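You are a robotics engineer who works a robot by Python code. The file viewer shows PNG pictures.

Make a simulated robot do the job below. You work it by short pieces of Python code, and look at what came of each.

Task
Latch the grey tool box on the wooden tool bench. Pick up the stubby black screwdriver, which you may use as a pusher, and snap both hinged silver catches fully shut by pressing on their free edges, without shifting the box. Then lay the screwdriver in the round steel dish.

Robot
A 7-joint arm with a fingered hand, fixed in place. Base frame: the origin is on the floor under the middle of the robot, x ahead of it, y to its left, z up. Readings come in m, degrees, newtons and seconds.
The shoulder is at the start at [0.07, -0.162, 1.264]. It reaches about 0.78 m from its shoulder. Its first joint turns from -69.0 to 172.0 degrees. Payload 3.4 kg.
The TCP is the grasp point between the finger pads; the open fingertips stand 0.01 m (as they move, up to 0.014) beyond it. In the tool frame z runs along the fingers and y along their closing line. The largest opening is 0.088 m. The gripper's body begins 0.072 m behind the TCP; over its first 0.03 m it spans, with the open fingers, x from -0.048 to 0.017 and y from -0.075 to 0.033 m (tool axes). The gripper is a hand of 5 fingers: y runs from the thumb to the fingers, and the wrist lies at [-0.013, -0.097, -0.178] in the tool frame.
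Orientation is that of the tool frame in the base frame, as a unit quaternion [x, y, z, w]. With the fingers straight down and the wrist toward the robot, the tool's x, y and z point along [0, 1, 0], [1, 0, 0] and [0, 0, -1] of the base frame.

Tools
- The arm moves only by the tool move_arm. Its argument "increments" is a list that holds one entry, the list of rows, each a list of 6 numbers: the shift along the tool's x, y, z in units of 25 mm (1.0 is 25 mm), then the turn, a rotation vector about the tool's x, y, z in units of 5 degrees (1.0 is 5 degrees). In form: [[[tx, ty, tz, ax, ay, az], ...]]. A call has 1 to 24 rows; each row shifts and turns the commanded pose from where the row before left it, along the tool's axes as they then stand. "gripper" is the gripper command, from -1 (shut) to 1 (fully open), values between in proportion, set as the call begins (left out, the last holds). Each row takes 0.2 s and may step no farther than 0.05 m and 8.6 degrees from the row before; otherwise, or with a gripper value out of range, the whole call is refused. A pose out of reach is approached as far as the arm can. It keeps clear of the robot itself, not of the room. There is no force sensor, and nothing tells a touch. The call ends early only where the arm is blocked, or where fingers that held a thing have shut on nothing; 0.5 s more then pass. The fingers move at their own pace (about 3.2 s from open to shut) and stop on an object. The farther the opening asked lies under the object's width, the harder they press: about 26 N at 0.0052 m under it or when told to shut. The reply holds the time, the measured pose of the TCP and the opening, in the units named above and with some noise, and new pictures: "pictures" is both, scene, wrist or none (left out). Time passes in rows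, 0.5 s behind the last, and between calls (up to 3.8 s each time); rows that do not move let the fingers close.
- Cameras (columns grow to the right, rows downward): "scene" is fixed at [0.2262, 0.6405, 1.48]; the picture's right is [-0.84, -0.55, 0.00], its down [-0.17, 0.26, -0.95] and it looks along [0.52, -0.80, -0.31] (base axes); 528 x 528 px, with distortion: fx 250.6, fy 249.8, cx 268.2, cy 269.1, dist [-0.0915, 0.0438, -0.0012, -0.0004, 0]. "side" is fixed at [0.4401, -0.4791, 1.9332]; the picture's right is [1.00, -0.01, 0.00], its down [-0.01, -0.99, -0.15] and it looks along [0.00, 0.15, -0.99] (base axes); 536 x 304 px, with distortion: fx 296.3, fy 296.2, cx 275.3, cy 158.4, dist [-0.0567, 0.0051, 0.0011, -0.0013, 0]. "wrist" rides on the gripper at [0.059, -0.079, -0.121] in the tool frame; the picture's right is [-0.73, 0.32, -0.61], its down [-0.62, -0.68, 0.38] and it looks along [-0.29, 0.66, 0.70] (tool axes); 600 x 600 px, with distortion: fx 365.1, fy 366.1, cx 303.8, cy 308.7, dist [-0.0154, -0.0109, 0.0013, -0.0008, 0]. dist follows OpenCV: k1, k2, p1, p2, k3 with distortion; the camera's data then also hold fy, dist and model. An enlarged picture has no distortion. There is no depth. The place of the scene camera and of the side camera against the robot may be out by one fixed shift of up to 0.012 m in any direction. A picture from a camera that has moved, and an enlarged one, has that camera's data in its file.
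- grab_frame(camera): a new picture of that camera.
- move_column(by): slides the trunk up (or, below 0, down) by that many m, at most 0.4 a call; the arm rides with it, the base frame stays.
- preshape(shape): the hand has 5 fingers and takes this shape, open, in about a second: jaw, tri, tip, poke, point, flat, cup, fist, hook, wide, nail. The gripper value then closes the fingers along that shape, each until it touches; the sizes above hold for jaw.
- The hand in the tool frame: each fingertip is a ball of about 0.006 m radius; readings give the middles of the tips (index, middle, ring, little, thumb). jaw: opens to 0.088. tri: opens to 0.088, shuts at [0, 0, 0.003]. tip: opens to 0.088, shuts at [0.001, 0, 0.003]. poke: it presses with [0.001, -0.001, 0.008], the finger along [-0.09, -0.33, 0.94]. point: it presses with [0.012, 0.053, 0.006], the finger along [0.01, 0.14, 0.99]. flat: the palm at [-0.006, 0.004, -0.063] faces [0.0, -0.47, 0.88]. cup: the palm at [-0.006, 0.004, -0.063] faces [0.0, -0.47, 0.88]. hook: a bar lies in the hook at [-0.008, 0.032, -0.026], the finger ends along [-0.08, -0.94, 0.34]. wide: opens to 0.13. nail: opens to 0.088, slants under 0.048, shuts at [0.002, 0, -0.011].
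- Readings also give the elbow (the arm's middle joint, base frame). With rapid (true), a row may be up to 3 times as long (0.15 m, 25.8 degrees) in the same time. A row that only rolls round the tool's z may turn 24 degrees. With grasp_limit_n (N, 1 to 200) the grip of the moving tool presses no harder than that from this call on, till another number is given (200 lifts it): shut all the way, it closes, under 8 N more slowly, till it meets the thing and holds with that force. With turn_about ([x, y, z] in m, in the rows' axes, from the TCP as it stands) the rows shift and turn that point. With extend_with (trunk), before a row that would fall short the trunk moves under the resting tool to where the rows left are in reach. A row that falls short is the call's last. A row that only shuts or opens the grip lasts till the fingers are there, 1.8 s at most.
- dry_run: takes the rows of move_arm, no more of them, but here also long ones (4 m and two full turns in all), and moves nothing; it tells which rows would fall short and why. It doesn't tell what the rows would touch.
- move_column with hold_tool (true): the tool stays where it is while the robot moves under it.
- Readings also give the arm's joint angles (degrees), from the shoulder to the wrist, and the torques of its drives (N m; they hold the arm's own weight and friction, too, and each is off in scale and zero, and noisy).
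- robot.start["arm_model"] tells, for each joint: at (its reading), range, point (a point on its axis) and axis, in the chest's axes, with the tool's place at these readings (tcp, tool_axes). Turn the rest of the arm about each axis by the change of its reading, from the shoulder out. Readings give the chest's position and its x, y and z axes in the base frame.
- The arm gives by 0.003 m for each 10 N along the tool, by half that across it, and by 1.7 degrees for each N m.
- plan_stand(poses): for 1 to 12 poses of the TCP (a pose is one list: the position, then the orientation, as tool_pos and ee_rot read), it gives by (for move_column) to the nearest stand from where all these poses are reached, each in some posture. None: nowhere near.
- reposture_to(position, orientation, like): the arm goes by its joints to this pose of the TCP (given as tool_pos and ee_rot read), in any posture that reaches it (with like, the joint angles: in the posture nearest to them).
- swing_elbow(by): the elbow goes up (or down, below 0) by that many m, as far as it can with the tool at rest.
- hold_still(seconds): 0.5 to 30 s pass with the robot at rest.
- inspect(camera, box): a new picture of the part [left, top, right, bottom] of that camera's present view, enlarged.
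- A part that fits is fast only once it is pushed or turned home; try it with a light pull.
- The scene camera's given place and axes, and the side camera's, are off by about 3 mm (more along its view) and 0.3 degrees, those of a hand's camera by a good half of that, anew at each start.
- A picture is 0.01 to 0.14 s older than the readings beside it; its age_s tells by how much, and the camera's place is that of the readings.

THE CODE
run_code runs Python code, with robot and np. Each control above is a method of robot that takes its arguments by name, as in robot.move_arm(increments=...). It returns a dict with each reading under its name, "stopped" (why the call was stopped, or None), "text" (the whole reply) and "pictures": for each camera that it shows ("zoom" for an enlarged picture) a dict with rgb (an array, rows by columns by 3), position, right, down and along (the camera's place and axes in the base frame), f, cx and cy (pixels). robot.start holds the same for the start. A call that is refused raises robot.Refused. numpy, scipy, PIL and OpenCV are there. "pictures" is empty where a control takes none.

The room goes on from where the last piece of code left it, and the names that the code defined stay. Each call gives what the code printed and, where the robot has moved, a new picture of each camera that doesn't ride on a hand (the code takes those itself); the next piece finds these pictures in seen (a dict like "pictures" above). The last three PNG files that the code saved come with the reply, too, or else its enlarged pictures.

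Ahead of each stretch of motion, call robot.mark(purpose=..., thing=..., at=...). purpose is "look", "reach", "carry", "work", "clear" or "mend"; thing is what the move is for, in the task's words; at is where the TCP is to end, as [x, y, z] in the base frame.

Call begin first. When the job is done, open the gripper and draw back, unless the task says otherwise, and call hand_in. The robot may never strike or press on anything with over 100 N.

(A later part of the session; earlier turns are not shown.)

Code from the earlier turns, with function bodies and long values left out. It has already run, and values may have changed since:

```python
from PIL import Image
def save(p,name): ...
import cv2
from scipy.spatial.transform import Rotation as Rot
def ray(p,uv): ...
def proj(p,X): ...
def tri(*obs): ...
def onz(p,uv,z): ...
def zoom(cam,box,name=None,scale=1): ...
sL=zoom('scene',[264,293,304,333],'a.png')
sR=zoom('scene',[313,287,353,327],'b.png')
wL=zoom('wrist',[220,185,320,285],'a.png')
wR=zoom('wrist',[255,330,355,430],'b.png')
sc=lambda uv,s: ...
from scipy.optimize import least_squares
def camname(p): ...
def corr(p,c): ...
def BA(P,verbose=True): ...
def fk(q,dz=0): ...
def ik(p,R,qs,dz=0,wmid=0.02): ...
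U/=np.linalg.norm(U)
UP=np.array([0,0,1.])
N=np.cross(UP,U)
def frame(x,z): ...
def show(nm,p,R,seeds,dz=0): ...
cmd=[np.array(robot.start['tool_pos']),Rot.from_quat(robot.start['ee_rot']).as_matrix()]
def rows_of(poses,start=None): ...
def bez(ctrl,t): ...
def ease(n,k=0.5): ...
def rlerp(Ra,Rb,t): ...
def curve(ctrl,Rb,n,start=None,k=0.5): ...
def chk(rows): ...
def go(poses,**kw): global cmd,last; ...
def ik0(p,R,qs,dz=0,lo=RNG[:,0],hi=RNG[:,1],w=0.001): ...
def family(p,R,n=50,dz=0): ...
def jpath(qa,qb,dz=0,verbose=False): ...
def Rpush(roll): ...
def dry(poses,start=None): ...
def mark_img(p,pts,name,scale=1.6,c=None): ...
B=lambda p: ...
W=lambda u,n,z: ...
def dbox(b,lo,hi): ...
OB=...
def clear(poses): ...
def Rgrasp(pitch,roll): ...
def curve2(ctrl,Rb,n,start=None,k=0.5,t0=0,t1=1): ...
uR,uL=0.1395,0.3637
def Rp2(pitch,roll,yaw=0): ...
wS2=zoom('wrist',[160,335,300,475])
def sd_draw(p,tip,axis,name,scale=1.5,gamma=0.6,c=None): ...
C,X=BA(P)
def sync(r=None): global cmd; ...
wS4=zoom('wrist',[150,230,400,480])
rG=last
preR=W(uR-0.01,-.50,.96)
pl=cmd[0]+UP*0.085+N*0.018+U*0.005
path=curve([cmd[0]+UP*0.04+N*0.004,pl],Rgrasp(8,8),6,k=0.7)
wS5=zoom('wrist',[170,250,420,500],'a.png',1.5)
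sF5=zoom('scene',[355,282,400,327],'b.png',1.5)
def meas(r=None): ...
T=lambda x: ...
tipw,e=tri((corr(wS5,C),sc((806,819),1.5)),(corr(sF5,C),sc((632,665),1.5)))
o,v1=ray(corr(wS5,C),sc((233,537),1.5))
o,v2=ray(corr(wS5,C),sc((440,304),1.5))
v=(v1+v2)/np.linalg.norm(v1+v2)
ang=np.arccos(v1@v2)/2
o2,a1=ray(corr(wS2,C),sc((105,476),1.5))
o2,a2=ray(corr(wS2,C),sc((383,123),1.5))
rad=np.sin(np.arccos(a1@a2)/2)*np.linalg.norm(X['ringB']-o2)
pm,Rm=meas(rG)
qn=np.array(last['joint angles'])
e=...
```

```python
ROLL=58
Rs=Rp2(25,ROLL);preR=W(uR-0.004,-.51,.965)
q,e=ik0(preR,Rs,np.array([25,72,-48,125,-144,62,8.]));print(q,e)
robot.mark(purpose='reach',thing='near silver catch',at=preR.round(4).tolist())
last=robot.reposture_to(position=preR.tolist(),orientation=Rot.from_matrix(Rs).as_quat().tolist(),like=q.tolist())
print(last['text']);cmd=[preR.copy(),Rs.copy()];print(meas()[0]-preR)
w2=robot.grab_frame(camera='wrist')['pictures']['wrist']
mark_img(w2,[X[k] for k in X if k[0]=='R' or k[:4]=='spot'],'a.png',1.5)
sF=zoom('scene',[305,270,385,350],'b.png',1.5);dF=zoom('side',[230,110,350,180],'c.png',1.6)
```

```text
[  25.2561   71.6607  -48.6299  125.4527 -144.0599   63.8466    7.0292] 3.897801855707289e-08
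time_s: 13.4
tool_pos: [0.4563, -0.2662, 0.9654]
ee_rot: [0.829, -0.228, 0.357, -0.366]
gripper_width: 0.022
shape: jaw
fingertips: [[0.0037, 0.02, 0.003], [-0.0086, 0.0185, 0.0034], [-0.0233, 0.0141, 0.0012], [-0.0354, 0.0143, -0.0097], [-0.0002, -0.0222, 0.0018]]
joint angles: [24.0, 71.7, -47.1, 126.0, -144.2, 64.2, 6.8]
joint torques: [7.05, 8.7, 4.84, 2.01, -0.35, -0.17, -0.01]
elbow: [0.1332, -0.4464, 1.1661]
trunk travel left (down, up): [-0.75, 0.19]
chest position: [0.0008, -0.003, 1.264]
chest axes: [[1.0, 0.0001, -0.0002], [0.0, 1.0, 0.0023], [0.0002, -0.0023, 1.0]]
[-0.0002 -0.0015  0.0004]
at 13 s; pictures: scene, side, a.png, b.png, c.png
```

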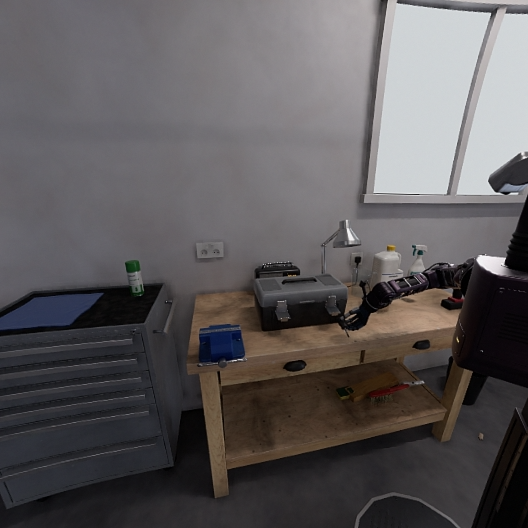

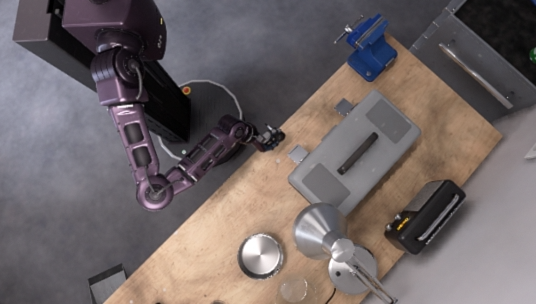

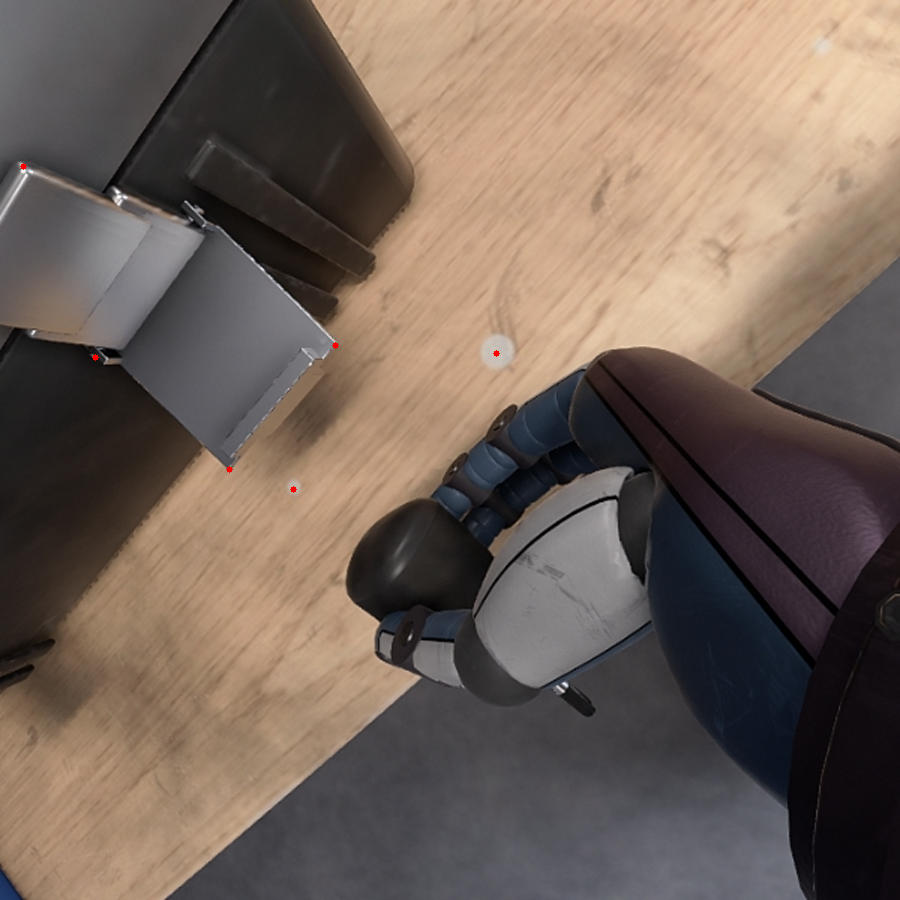

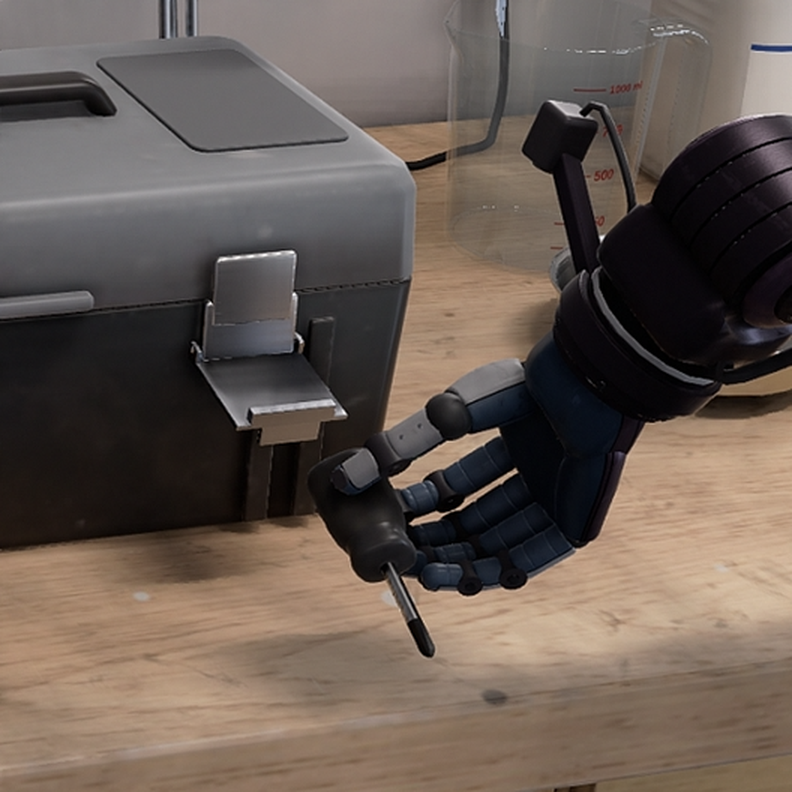

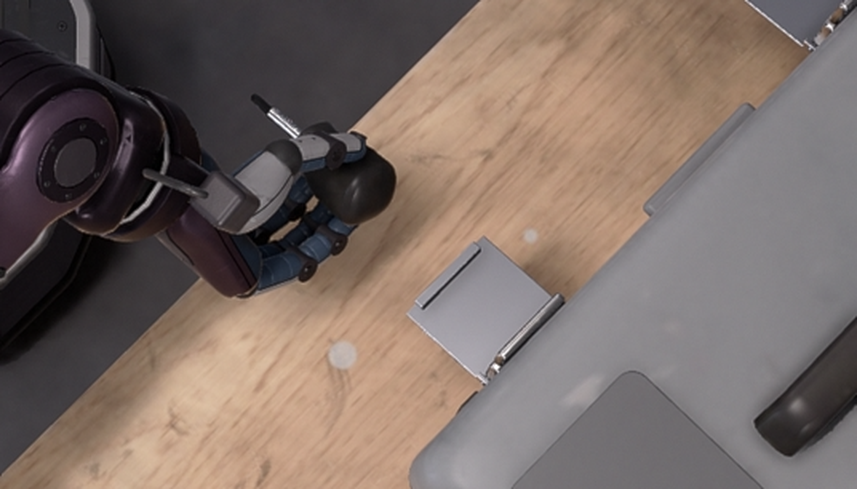

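```python
wC=zoom('wrist',[0,90,240,330]);wHh=zoom('wrist',[60,90,160,190])
def gsave(p,name,scale=1.5,gamma=0.7):
    Image.fromarray(cv2.resize((255*(p['rgb']/255.)**gamma).astype(np.uint8),None,fx=scale,fy=scale,interpolation=cv2.INTER_CUBIC)).save(name)
gsave(wC,'a.png');gsave(wHh,'b.png')
def t2(*obs):
    x,e=tri(*[(corr(p,C),uv) for p,uv in obs]);return B(x),e
print('R tab l',t2((sR,(246,376)),(wR,(120,291))));print('R tab r',t2((sR,(323,369)),(wR,(154,411))))
print('R lip l',t2((sR,(237,336)),(wR,(146,247))));print('R lip r',t2((sR,(348,323)),(wR,(195,424))))
print('L tab l',t2((sL,(224,376)),(wL,(94,292))));print('L tab r',t2((sL,(309,367)),(wL,(120,388))))
print('L lip l',t2((sL,(208,333)),(wL,(111,234))));print('L lip r',t2((sL,(330,320)),(wL,(149,373))))
print('L keeper bottom l',t2((sL,(178,204)),(wL,(310,212))));print('L keeper bottom r',t2((sL,(289,194)),(wL,(351,342))))
for k in X: print(k,B(X[k]))
PROF=[(0.0,0.001),(0.004,0.003),(0.0425,0.003),(0.043,0.010),(0.046,0.0132),(0.051,0.0122),(0.0543,0.0123),(0.058,0.0141),(0.062,0.0156),(0.068,0.0165),(0.076,0.0169),(0.0873,0.0178),(0.091,0.016),(0.0945,0.009),(0.0958,0.0)]
tipT=np.array([-0.074,-0.0078,0.005]);ringT=np.array([0.013,-0.003,0.003]);axT=(ringT-tipT)/np.linalg.norm(ringT-tipT)
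pm,Rm=meas()
dF2=zoom('side',[240,118,310,158])
sd_draw(dF2,pm+Rm@tipT,Rm@axT,'c.png',1.7)
```

```text
R tab l (array([ 0.1528, -0.5781,  0.9556]), [0.0, 0.0])
R tab r (array([ 0.1251, -0.5785,  0.9551]), [0.0003, 0.0003])
R lip l (array([ 0.1587, -0.5755,  0.9724]), [0.0001, 0.0001])
R lip r (array([ 0.1194, -0.5751,  0.9731]), [0.0, 0.0])
L tab l (array([ 0.3776, -0.578 ,  0.955 ]), [0.0003, 0.0003])
L tab r (array([ 0.35  , -0.5779,  0.955 ]), [0.0003, 0.0003])
L lip l (array([ 0.3836, -0.5753,  0.9721]), [0.0, 0.0])
L lip r (array([ 0.3444, -0.5749,  0.9723]), [0.0, 0.0])
L keeper bottom l (array([ 0.3823, -0.6212,  0.9936]), [0.0004, 0.0004])
L keeper bottom r (array([ 0.345 , -0.6222,  0.9929]), [0.0004, 0.0004])
Lf_l [ 0.39   -0.576   0.9662]
Lf_r [ 0.3377 -0.5758  0.9666]
Lt_l [ 0.3828 -0.6233  1.0254]
Lt_r [ 0.3446 -0.6236  1.0253]
Lh_l [ 0.3906 -0.6243  0.9808]
Lh_r [ 0.3377 -0.6247  0.9807]
Rf_l [ 0.1653 -0.5759  0.9668]
Rf_r [ 0.1133 -0.5757  0.9672]
Rt_l [ 0.1582 -0.6233  1.0264]
Rt_r [ 0.1196 -0.6241  1.0257]
Rh_l [ 0.1657 -0.6237  0.9819]
tip [-0.0678 -0.4853  0.8872]
join [-0.0628 -0.5272  0.8925]
spotA [ 0.0874 -0.5603  0.8804]
spotB [ 0.2005 -0.586   0.8799]
dishc [-0.1845 -0.7442  0.8934]
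ringB [-0.0564 -0.5707  0.9012]
ringN [-0.0608 -0.5385  0.8957]
at 13 s; pictures: a.png, b.png, c.png
```

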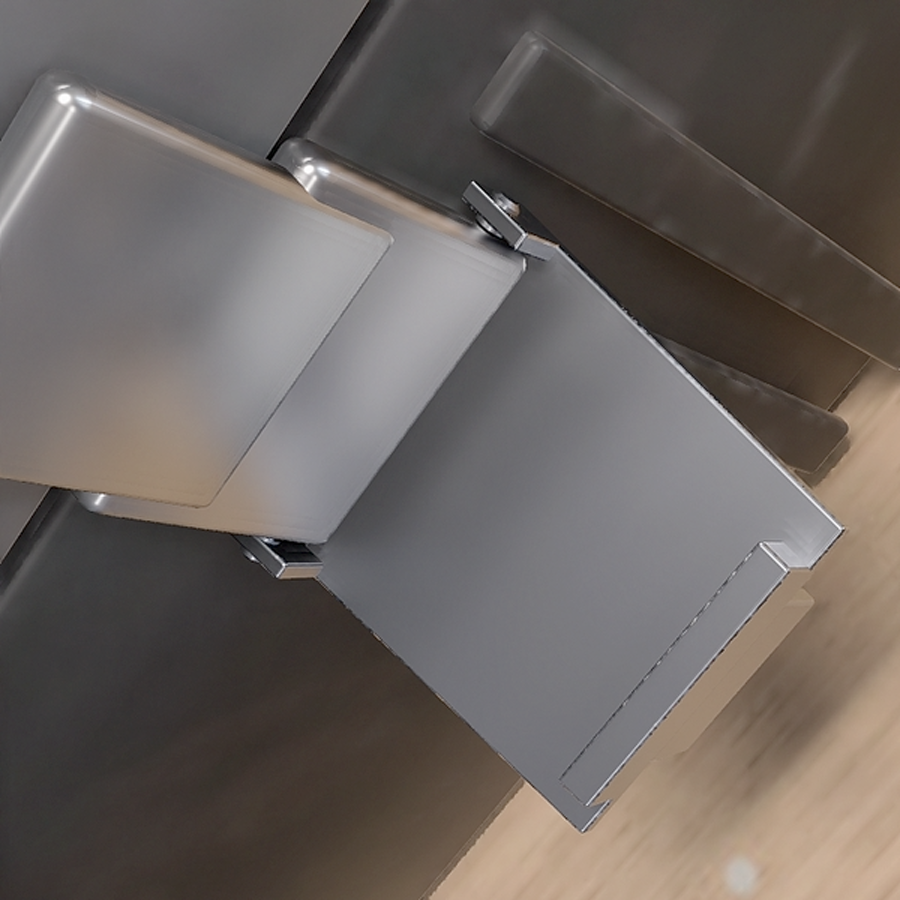

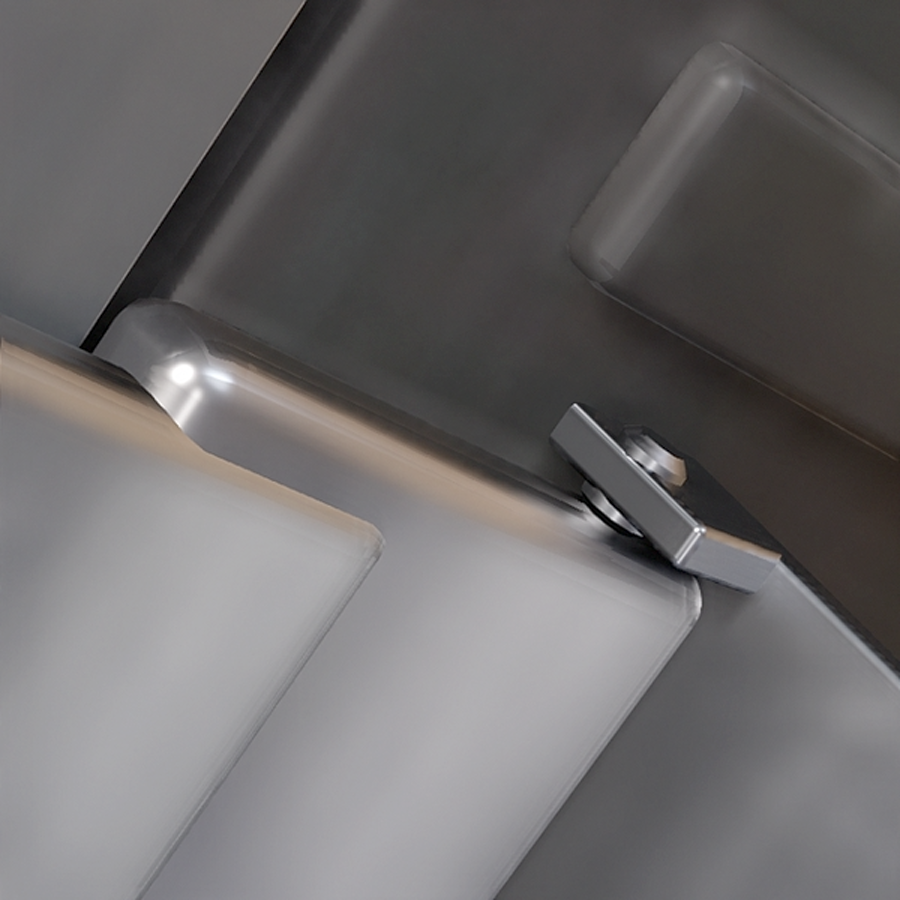

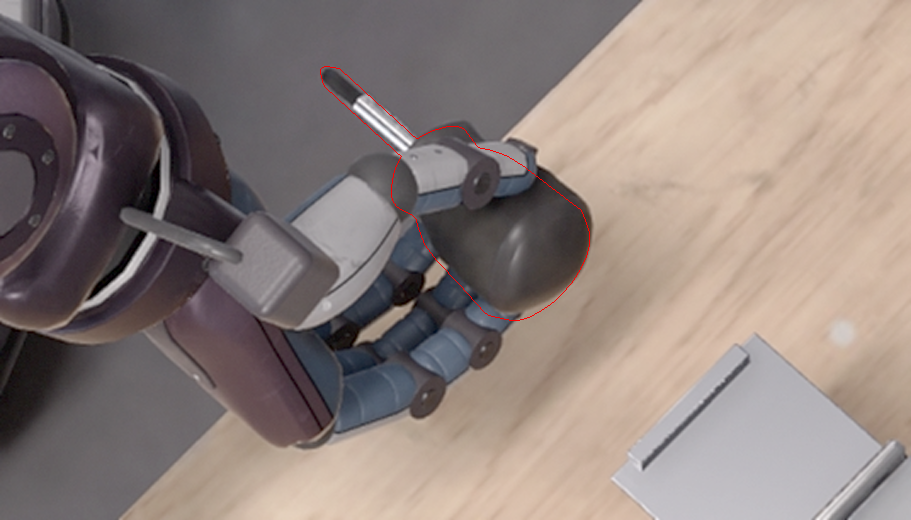

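```python
HN,HZ=-0.6245,0.981
def catchpt(th,a,b):
    t=np.radians(th);return HN+a*np.cos(t)-b*np.sin(t),HZ+a*np.sin(t)+b*np.cos(t)
def support(R,d):
    a=R@axT;da=d@a;dr=d-a*da;A,Rr=0.0085,0.0178
    return R@ringT+(A*A*da*a+Rr*Rr*dr)/np.sqrt(A*A*da*da+Rr*Rr*dr@dr)
def push_pose(u,th,extra=0):
    pitch=np.interp(th,[10,80],[25,12]);R=Rp2(pitch,ROLL,2)
    ps=np.radians(np.clip(th,0,88));d=-N*np.sin(ps)+UP*np.cos(ps)
    n,z=catchpt(th,0.0480,-0.0174)
    return W(u,n,z)-support(R,d)+d*extra,R
def approach(u,n=7):
    p,R=push_pose(u,-10);p=p-UP*0.004
    b=B(cmd[0])
    return curve([W(u,b[1]-0.012,p[2]+0.002),p+N*0.02-UP*0.003,p],R,n,k=0.4)
def gap(pose,u,th):
    p,R=pose;pts=[W(u+du,*catchpt(th,0.05,b)) for du in np.linspace(-.014,.014,9) for b in (-0.0174,-0.012,-0.006,0)]
    out=9
    for x in pts:
        v=R.T@(x-p)-tipT;s=v@axT;rr=np.linalg.norm(v-axT*s)
        ss=np.linspace(0,0.0958,200);pr=np.interp(ss,*zip(*PROF))
        dd=np.hypot(ss-s,pr-rr).min()*(-1 if s<.0958 and rr<np.interp(s,*zip(*PROF)) else 1)
        out=min(out,dd)
    return round(out,4)
uR=0.139
pa=approach(uR);arc=[push_pose(uR,t) for t in [-8,1,11,22,33,43,50]]
for p in pa: print(B(p[0]),gap(p,uR,-10))
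for t in [-10,0,20,40,60,80,90]: print(t,B(push_pose(uR,t)[0]),gap(push_pose(uR,t),uR,t))
print(dry(pa+arc+[push_pose(uR,t) for t in (70,90)]));print(clear(pa+arc+[push_pose(uR,t) for t in (70,90)]))
```

```text
[ 0.1364 -0.5146  0.9548] 0.0415
[ 0.1368 -0.5223  0.9442] 0.0357
[ 0.1366 -0.5331  0.9357] 0.0278
[ 0.1359 -0.5454  0.9304] 0.0195
[ 0.135  -0.5574  0.928 ] 0.0114
[ 0.1345 -0.5674  0.9278] 0.0053
[ 0.1344 -0.5743  0.9285] 0.004
-10 [ 0.1344 -0.5743  0.9325] 0.0003
0 [ 0.1344 -0.5705  0.9405] 0.0005
20 [ 0.1343 -0.5649  0.9586] 0.0007
40 [ 0.1342 -0.5642  0.9782] 0.0002
60 [ 0.1341 -0.5685  0.9987] 0.0004
80 [ 0.134  -0.5783  1.0201] 0.0005
90 [ 0.134  -0.5858  1.0289] 0.0004
every row is in reach
{'box': (0.021, 15, 14), 'cR': (-0.016, 9, 14), 'cL': (0.179, 9, 14), 'bench': (0.008, 4, 13), 'lamp': (0.071, 15, 1)}
at 13 s; pictures: scene, side
```

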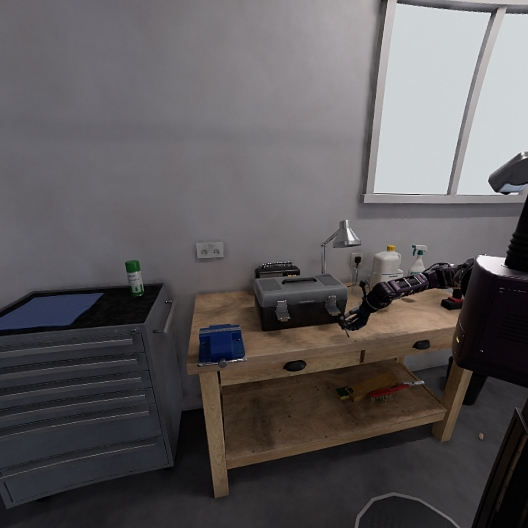

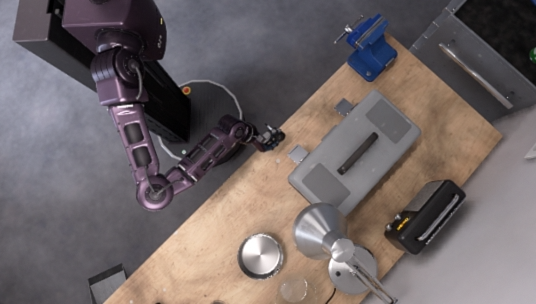

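```python
def approach(u,n=7):
    p,R=push_pose(u,-10);p=p-UP*0.003+N*0.001
    b=B(cmd[0])
    return curve([W(U@p,b[1]-0.012,p[2]+0.002),p+N*0.02-UP*0.002,p],R,n,k=0.5)
pa=approach(uR)
robot.mark(purpose='reach',thing='near silver catch',at=pa[-1][0].round(4).tolist())
r=go(pa)
def draw_catch(p,u,ths,name,scale=1.5,gamma=0.7,sd=True):
    q=corr(p,C)
    im=cv2.resize((255*(p['rgb']/255.)**gamma).astype(np.uint8),None,fx=scale,fy=scale,interpolation=cv2.INTER_CUBIC)
    f=lambda pts:((proj(q,np.array(pts))+.5)*scale-.5).round().astype(np.int32)
    for th,col in zip(ths,[(255,0,0),(0,255,0),(0,128,255)]):
        for hw,b in [(.026,-.0056),(.014,-.0174),(.0196,.0002)]:
            for uv in f([W(u+s*hw,*catchpt(th,0.0503,b)) for s in (-1,1)]): cv2.circle(im,tuple(uv.tolist()),2,col,-1)
    for uv in f([X[k] for k in X if k[1]=='t' or k[:4]=='spot']+[W(u+s*.0265,HN,HZ) for s in (-1,1)]):
        if np.abs(uv).max()<3000: cv2.circle(im,tuple(uv.tolist()),2,(255,255,0),-1)
    Image.fromarray(im).save(name)
wv=zoom('wrist',[100,220,400,520]);draw_catch(wv,uR,[-10],'a.png')
sv=zoom('scene',[310,285,365,340]);draw_catch(sv,uR,[-10],'b.png')
dv=zoom('side',[265,135,335,175]);draw_catch(dv,uR,[-10],'c.png')
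```

```text
7 rows; max step 0.0138 0.4
time_s: 15.3
tool_pos: [0.4985, -0.3104, 0.9287]
ee_rot: [0.831, -0.218, 0.35, -0.373]
gripper_width: 0.022
shape: jaw
fingertips: [[0.0037, 0.02, 0.003], [-0.0086, 0.0185, 0.0034], [-0.0232, 0.015, 0.0005], [-0.0354, 0.0143, -0.0097], [-0.0005, -0.0219, 0.0016]]
joint angles: [25.8, 68.7, -48.4, 108.1, -137.9, 52.2, -7.3]
joint torques: [6.86, 9.39, 5.21, 2.17, -0.36, -0.35, -0.03]
elbow: [0.1464, -0.4432, 1.1504]
joints allow a turn about the tool's z of: [360.0, -20.0]
trunk travel left (down, up): [-0.75, 0.19]
chest position: [0.0011, -0.003, 1.264]
chest axes: [[1.0, 0.0, -0.0004], [0.0, 1.0, 0.0023], [0.0004, -0.0023, 1.0]]
dev [-0.002  -0.0002 -0.0008] [ 0.37 -0.05 -0.26]
at 15 s; pictures: scene, side, a.png, b.png, c.png
```

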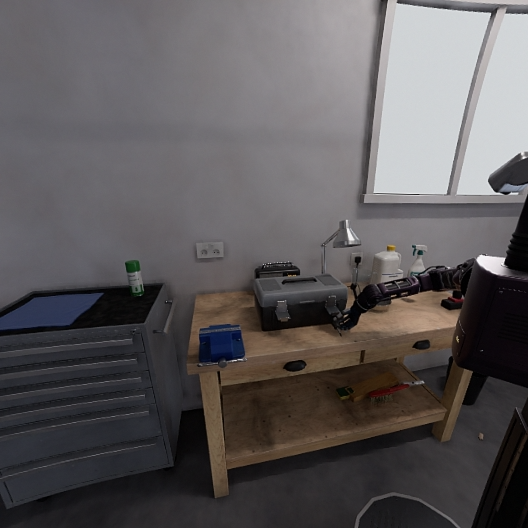

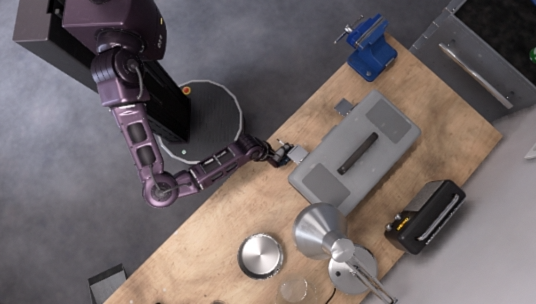

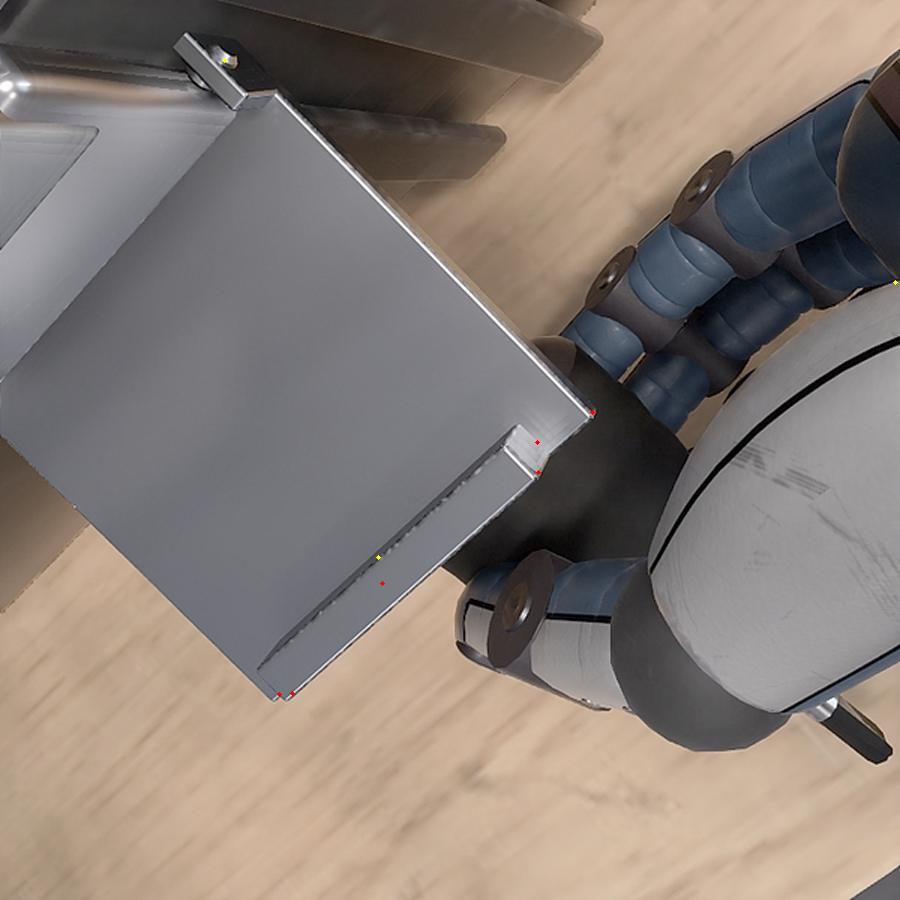

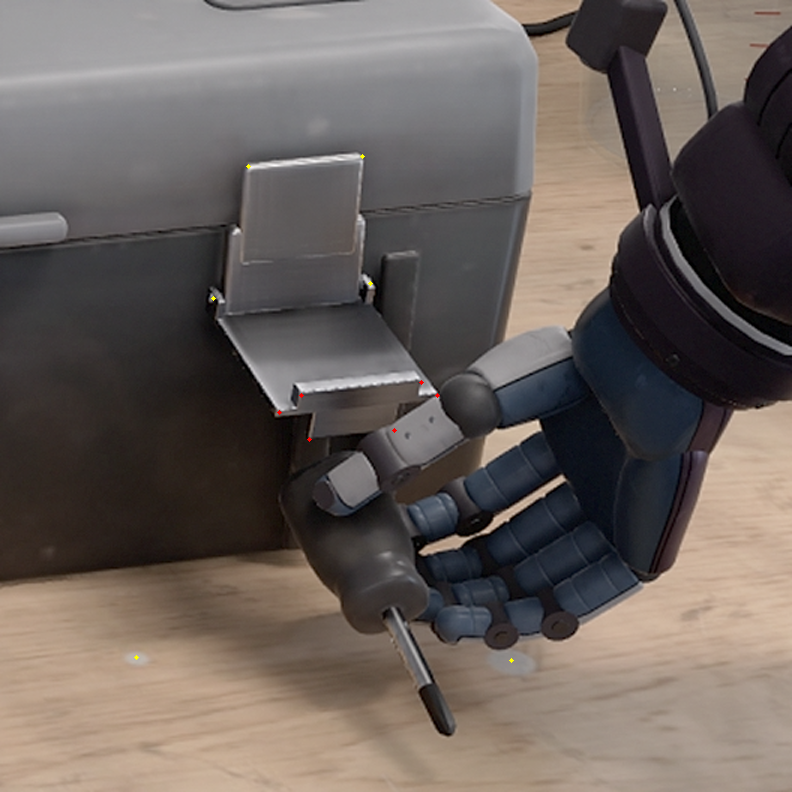

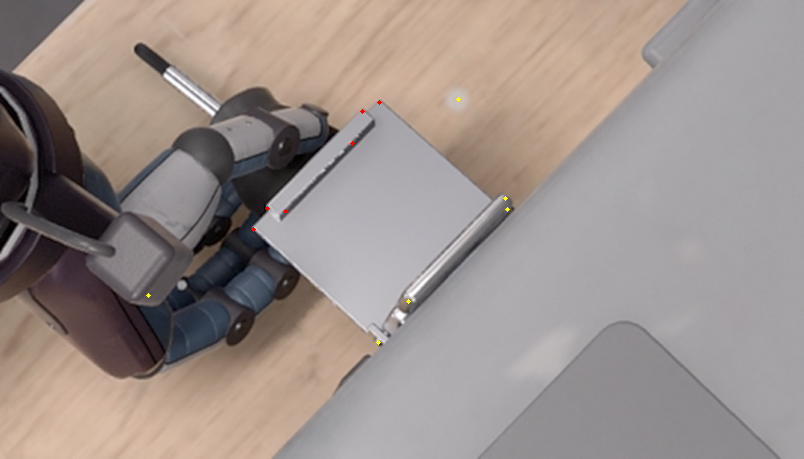

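```python
robot.mark(purpose='work',thing='near silver catch',at=push_pose(uR,90)[0].round(4).tolist())
arc=[push_pose(uR,t) for t in [-9,-2,7,17,27,37,47,56,64,70]]
r=go(arc)
wv=zoom('wrist',[100,220,400,520]);draw_catch(wv,uR,[70,90],'a.png')
sv=zoom('scene',[310,275,365,330]);draw_catch(sv,uR,[70,90],'b.png')
dv=zoom('side',[265,135,335,175]);draw_catch(dv,uR,[70,90],'c.png')
```

```text
10 rows; max step 0.0101 1.9
time_s: 17.8
tool_pos: [0.4992, -0.3079, 1.0102]
ee_rot: [0.828, -0.265, 0.275, -0.411]
gripper_width: 0.022
shape: jaw
fingertips: [[0.0037, 0.02, 0.003], [-0.0086, 0.0185, 0.0034], [-0.0229, 0.0157, 0.0001], [-0.0354, 0.0143, -0.0097], [-0.0005, -0.0219, 0.0016]]
joint angles: [36.5, 73.0, -43.1, 109.6, -111.7, 65.4, -17.3]
joint torques: [7.41, 8.39, 5.43, 1.25, -0.34, -0.55, 0.0]
elbow: [0.1517, -0.4508, 1.1867]
joints allow a turn about the tool's z of: [240.0, -50.0]
trunk travel left (down, up): [-0.75, 0.19]
chest position: [0.0009, -0.003, 1.264]
chest axes: [[1.0, 0.0, -0.0003], [0.0, 1.0, 0.0023], [0.0003, -0.0023, 1.0]]
dev [-0.0005  0.002   0.0008] [ 0.26 -0.08 -0.13]
at 18 s; pictures: scene, side, a.png, b.png, c.png
```

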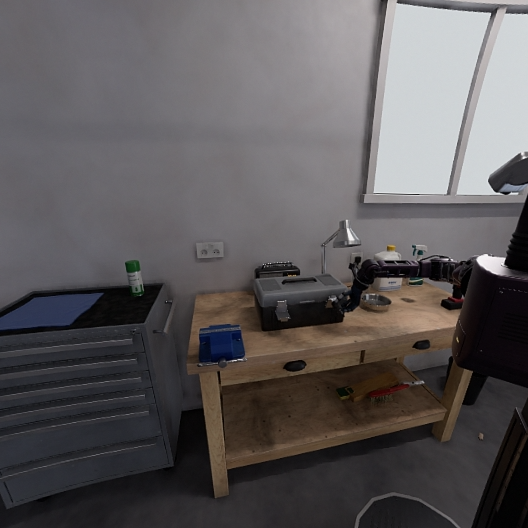

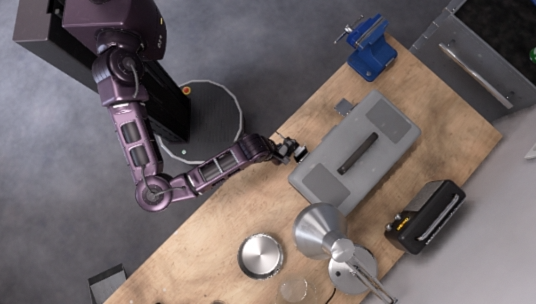

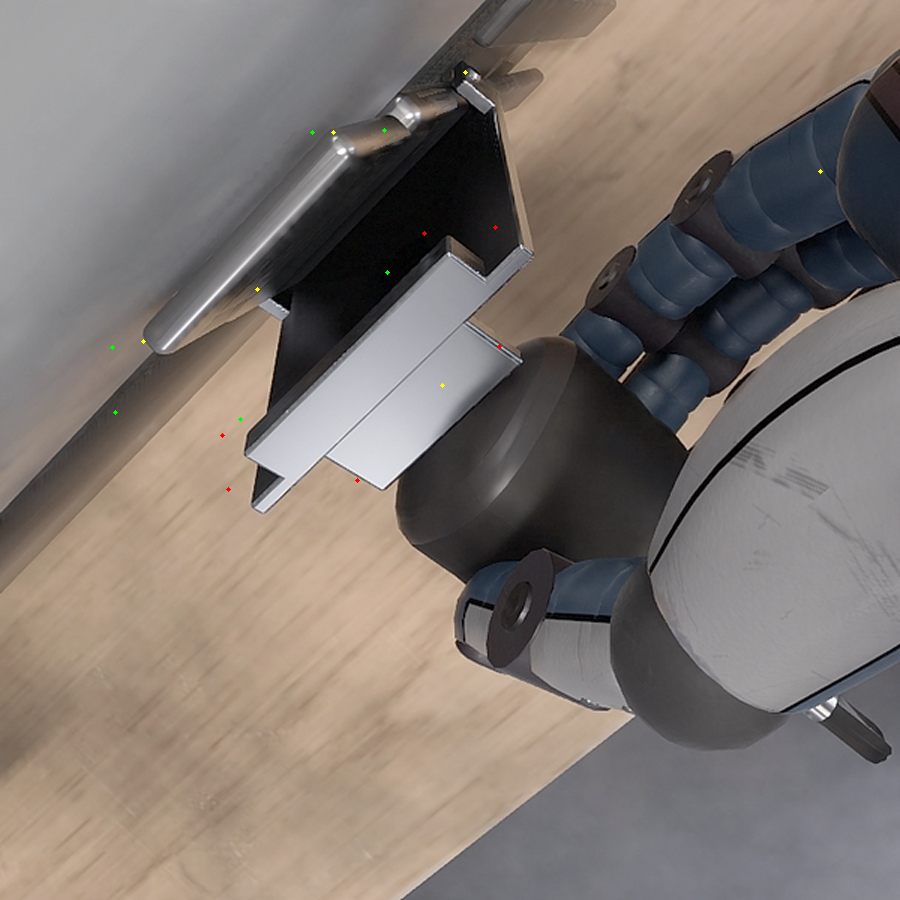

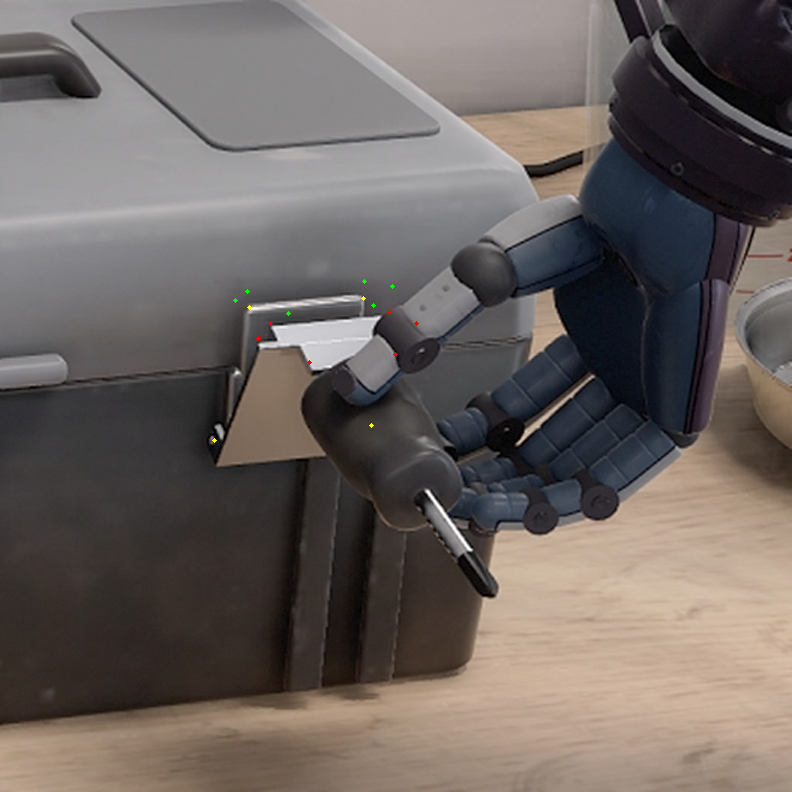

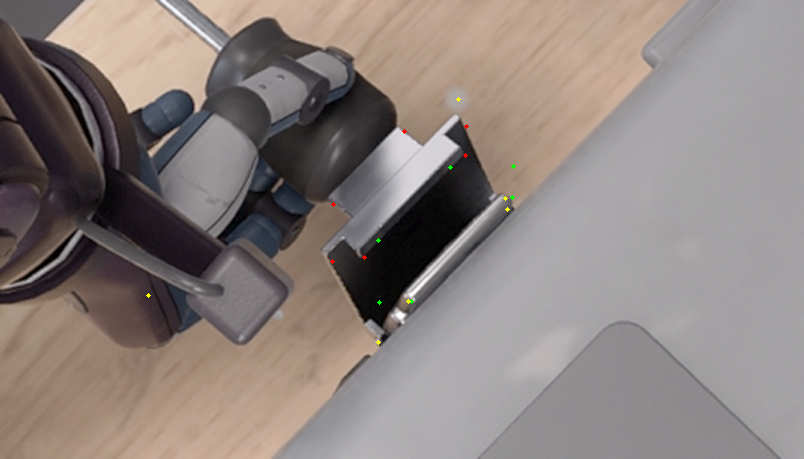

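```python
arc=[push_pose(uR,t) for t in [75,80,84,87,90]]
r=go(arc)
def look(u,sbox,dbox_,ths=[90]):
    global wv,sv,dv
    wv=zoom('wrist',[100,220,400,520]);draw_catch(wv,u,ths,'a.png')
    sv=zoom('scene',sbox);draw_catch(sv,u,ths,'b.png')
    dv=zoom('side',dbox_);draw_catch(dv,u,ths,'c.png')
look(uR,[310,275,365,330],[265,135,335,175])
```

```text
5 rows; max step 0.0061 0.9
time_s: 19.3
tool_pos: [0.5094, -0.3188, 1.0301]
ee_rot: [0.827, -0.272, 0.262, -0.416]
gripper_width: 0.022
shape: jaw
fingertips: [[0.0037, 0.02, 0.003], [-0.0086, 0.0185, 0.0034], [-0.0223, 0.0144, 0.0], [-0.0354, 0.0143, -0.0097], [0.0008, -0.0229, 0.0015]]
joint angles: [40.3, 72.0, -41.7, 105.5, -106.9, 69.7, -21.7]
joint torques: [8.65, 7.48, 5.28, 1.12, -0.16, -0.29, 0.0]
elbow: [0.161, -0.4514, 1.1896]
joints allow a turn about the tool's z of: [280.0, -60.0]
trunk travel left (down, up): [-0.75, 0.19]
chest position: [0.0012, -0.0032, 1.264]
chest axes: [[1.0, 0.0, -0.0005], [0.0, 1.0, 0.0024], [0.0005, -0.0024, 1.0]]
dev [0.0003 0.0005 0.0012] [ 0.13 -0.06 -0.06]
at 19 s; pictures: scene, side, a.png, b.png, c.png
```

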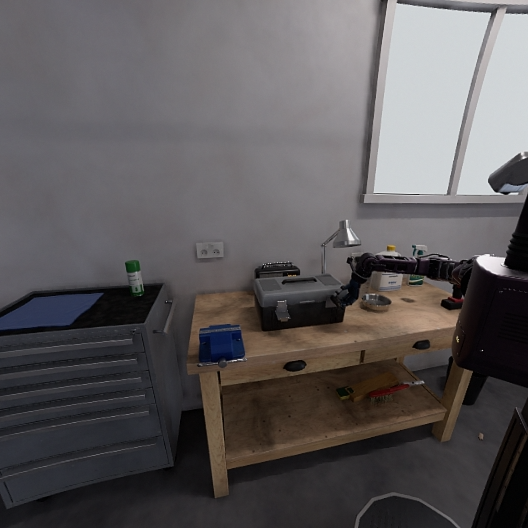

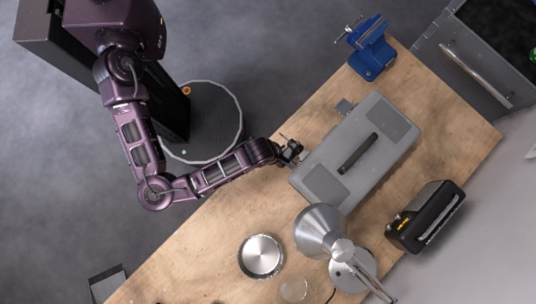

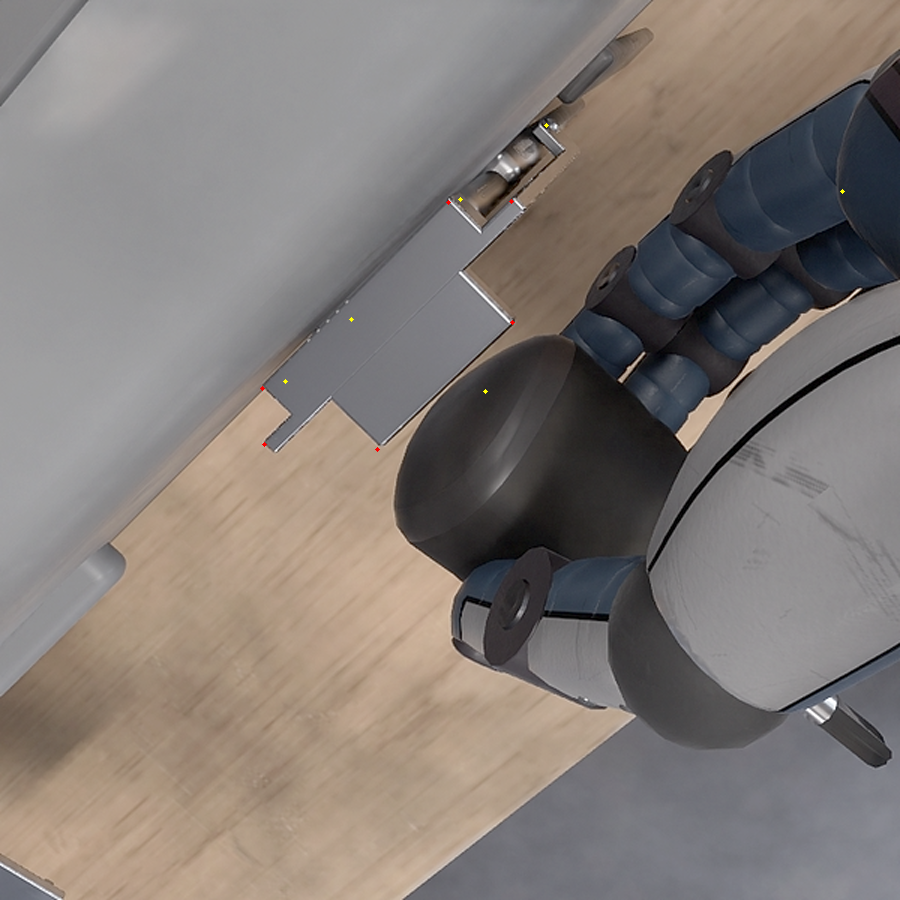

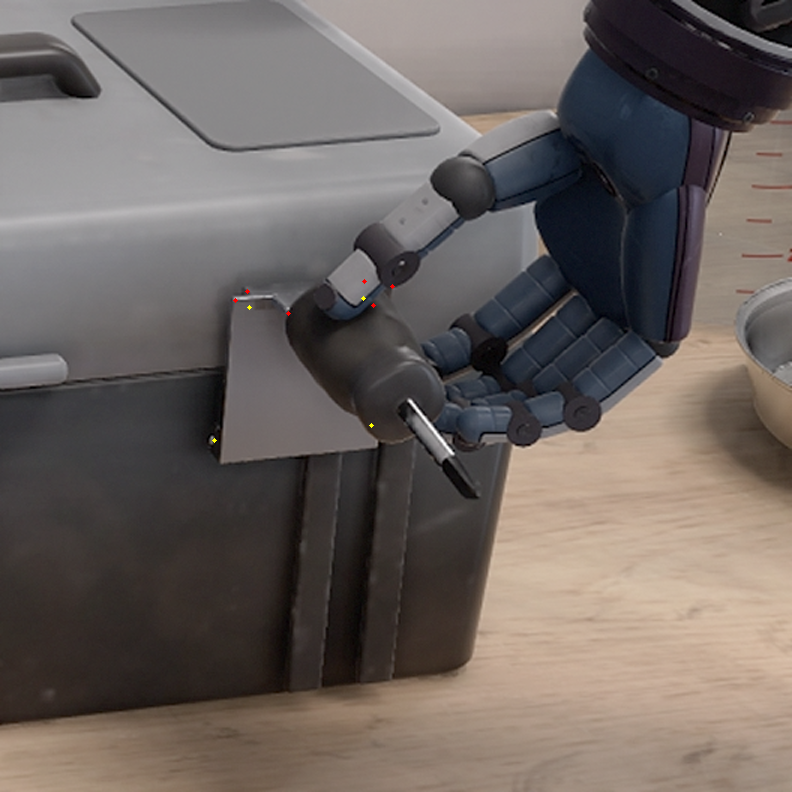

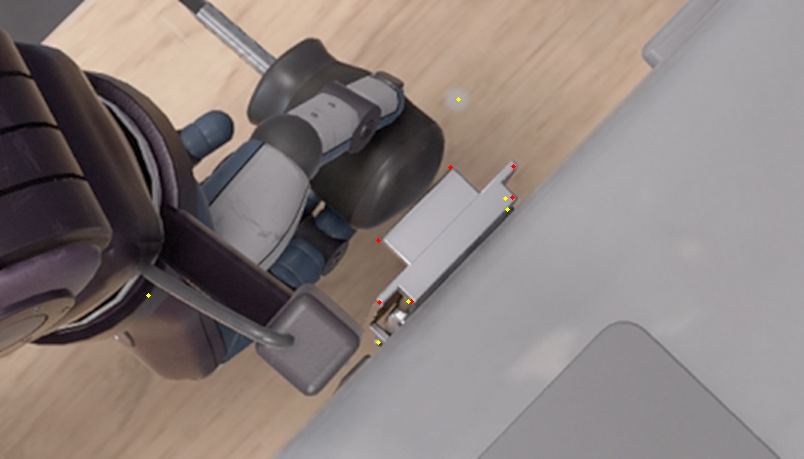

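```python
wz=zoom('wrist',[210,245,320,355]);gsave(wz,'a.png')
dz_=zoom('side',[282,145,326,170]);gsave(dz_,'b.png',1.7)
sz=zoom('scene',[320,290,345,315]);gsave(sz,'c.png')
def fit_th(p,u,obs):
    q=corr(p,C)
    f=lambda x:np.concatenate([proj(q,W(u+x[1]+du,*catchpt(x[0],0.0503,b)))[0]-uv for (du,b),uv in obs])
    s=least_squares(f,[88,0],x_scale=[1,.001]);return s.x,np.abs(s.fun).max()
print(fit_th(dv,uR,[((.014,-.0174),sc((452,168),1.5)),((-.014,-.0174),sc((383,238),1.5))]))
print(fit_th(wv,uR,[((.014,-.0174),sc((382,446),1.5)),((-.014,-.0174),sc((513,323),1.5)),((.0196,.0002),sc((263,387),1.5)),((-.0196,.0002),sc((449,201),1.5))]))
```

```text
(array([90.6206,  0.0007]), np.float64(1.1517027160259659))
(array([89.876 , -0.0003]), np.float64(2.0057138609550123))
at 19 s; pictures: a.png, b.png, c.png
```

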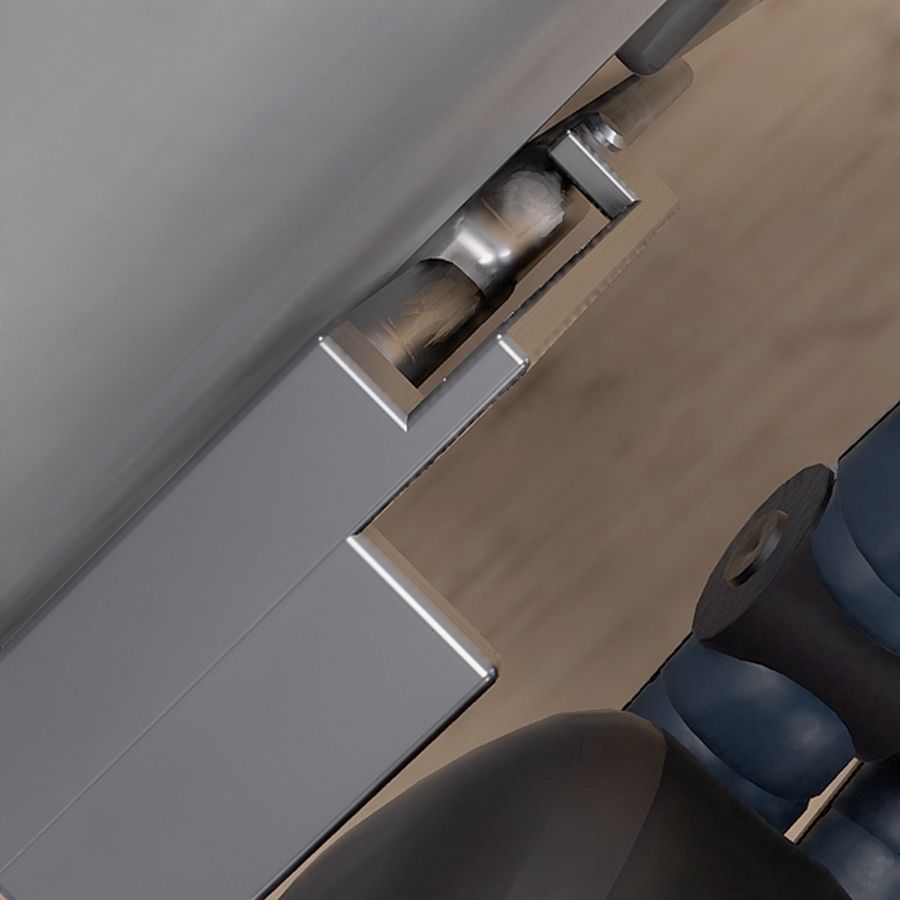

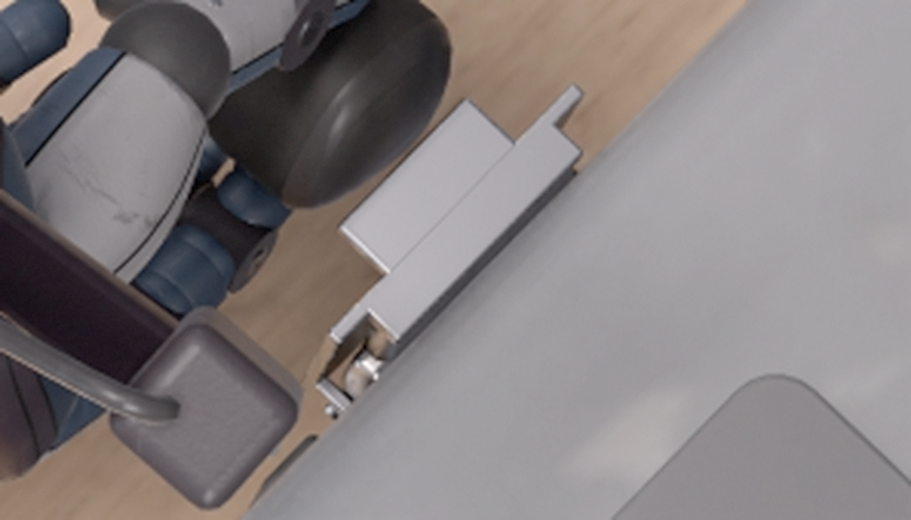

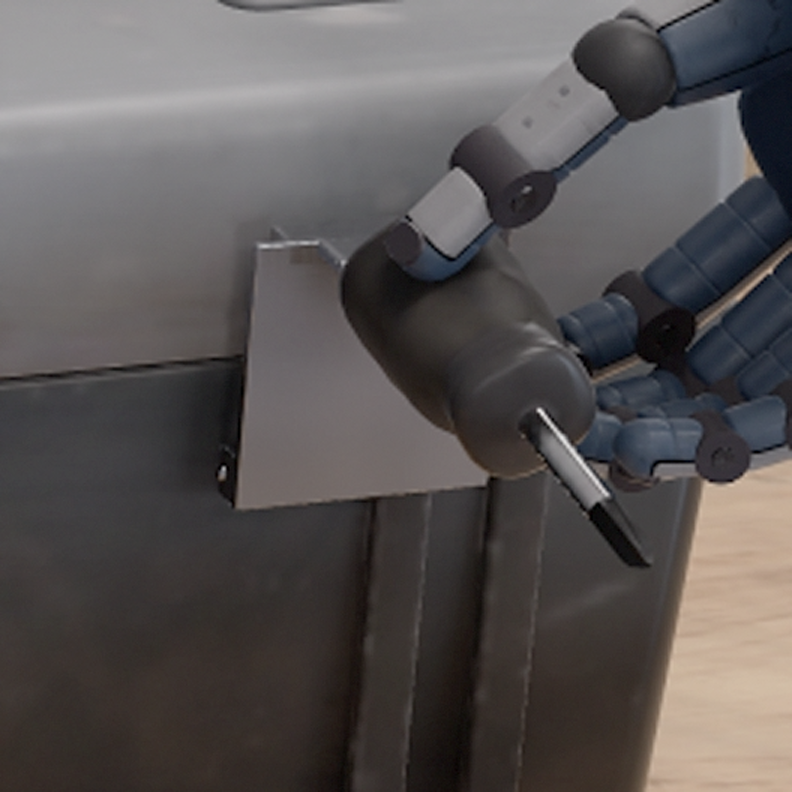

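```python
uL=0.3638
OB['cR']=([.112,-.63,.975],[.167,-.606,1.033])
HN,HZ=-0.6246,0.9807
p,R=push_pose(uL,-10);p=p-UP*0.003+N*0.0005
pb=curve([W(0.15,-.53,1.025),W(0.345,-.495,.94),W(U@p,-.535,.926),p],R,16,k=0.6)
for x in pb: print(B(x[0]),gap(x,uL,-10),clear([x])['cL'])
print(clear(pb));chk(rows_of(pb))
print(dry(pb+[push_pose(uL,t) for t in (0,20,40,60,75,90,93)]))
```

```text
[ 0.1371 -0.5789  1.0279] 0.1989 (0.181, 0, 14)
[ 0.1444 -0.5697  1.0252] 0.1911 (0.173, 0, 14)
[ 0.1576 -0.5593  1.0199] 0.177 (0.159, 0, 14)
[ 0.177  -0.5486  1.0117] 0.1567 (0.14, 0, 14)
[ 0.2019 -0.5389  1.001 ] 0.1315 (0.116, 0, 14)
[ 0.2303 -0.5311  0.9885] 0.1038 (0.09, 0, 14)
[ 0.2597 -0.5261  0.9753] 0.0771 (0.065, 0, 14)
[ 0.2875 -0.5244  0.9626] 0.0546 (0.044, 0, 14)
[ 0.3114 -0.5259  0.9514] 0.0397 (0.029, 0, 14)
[ 0.3302 -0.5305  0.9425] 0.03 (0.021, 0, 14)
[ 0.3435 -0.5373  0.936 ] 0.0238 (0.017, 0, 14)
[ 0.3519 -0.5455  0.9318] 0.0184 (0.012, 0, 14)
[ 0.3564 -0.5541  0.9297] 0.0124 (0.008, 0, 14)
[ 0.3584 -0.5622  0.9289] 0.0075 (0.006, 0, 14)
[ 0.3591 -0.5689  0.9289] 0.0036 (0.005, 0, 8)
[ 0.3592 -0.5739  0.9292] 0.003 (0.001, 0, 8)
{'box': (0.028, 0, 14), 'cR': (0.005, 0, 14), 'cL': (0.001, 15, 8), 'bench': (0.009, 14, 13), 'lamp': (0.08, 0, 1)}
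16 rows; max step 0.0326 1.1
every row is in reach
at 19 s; pictures: scene, side
```

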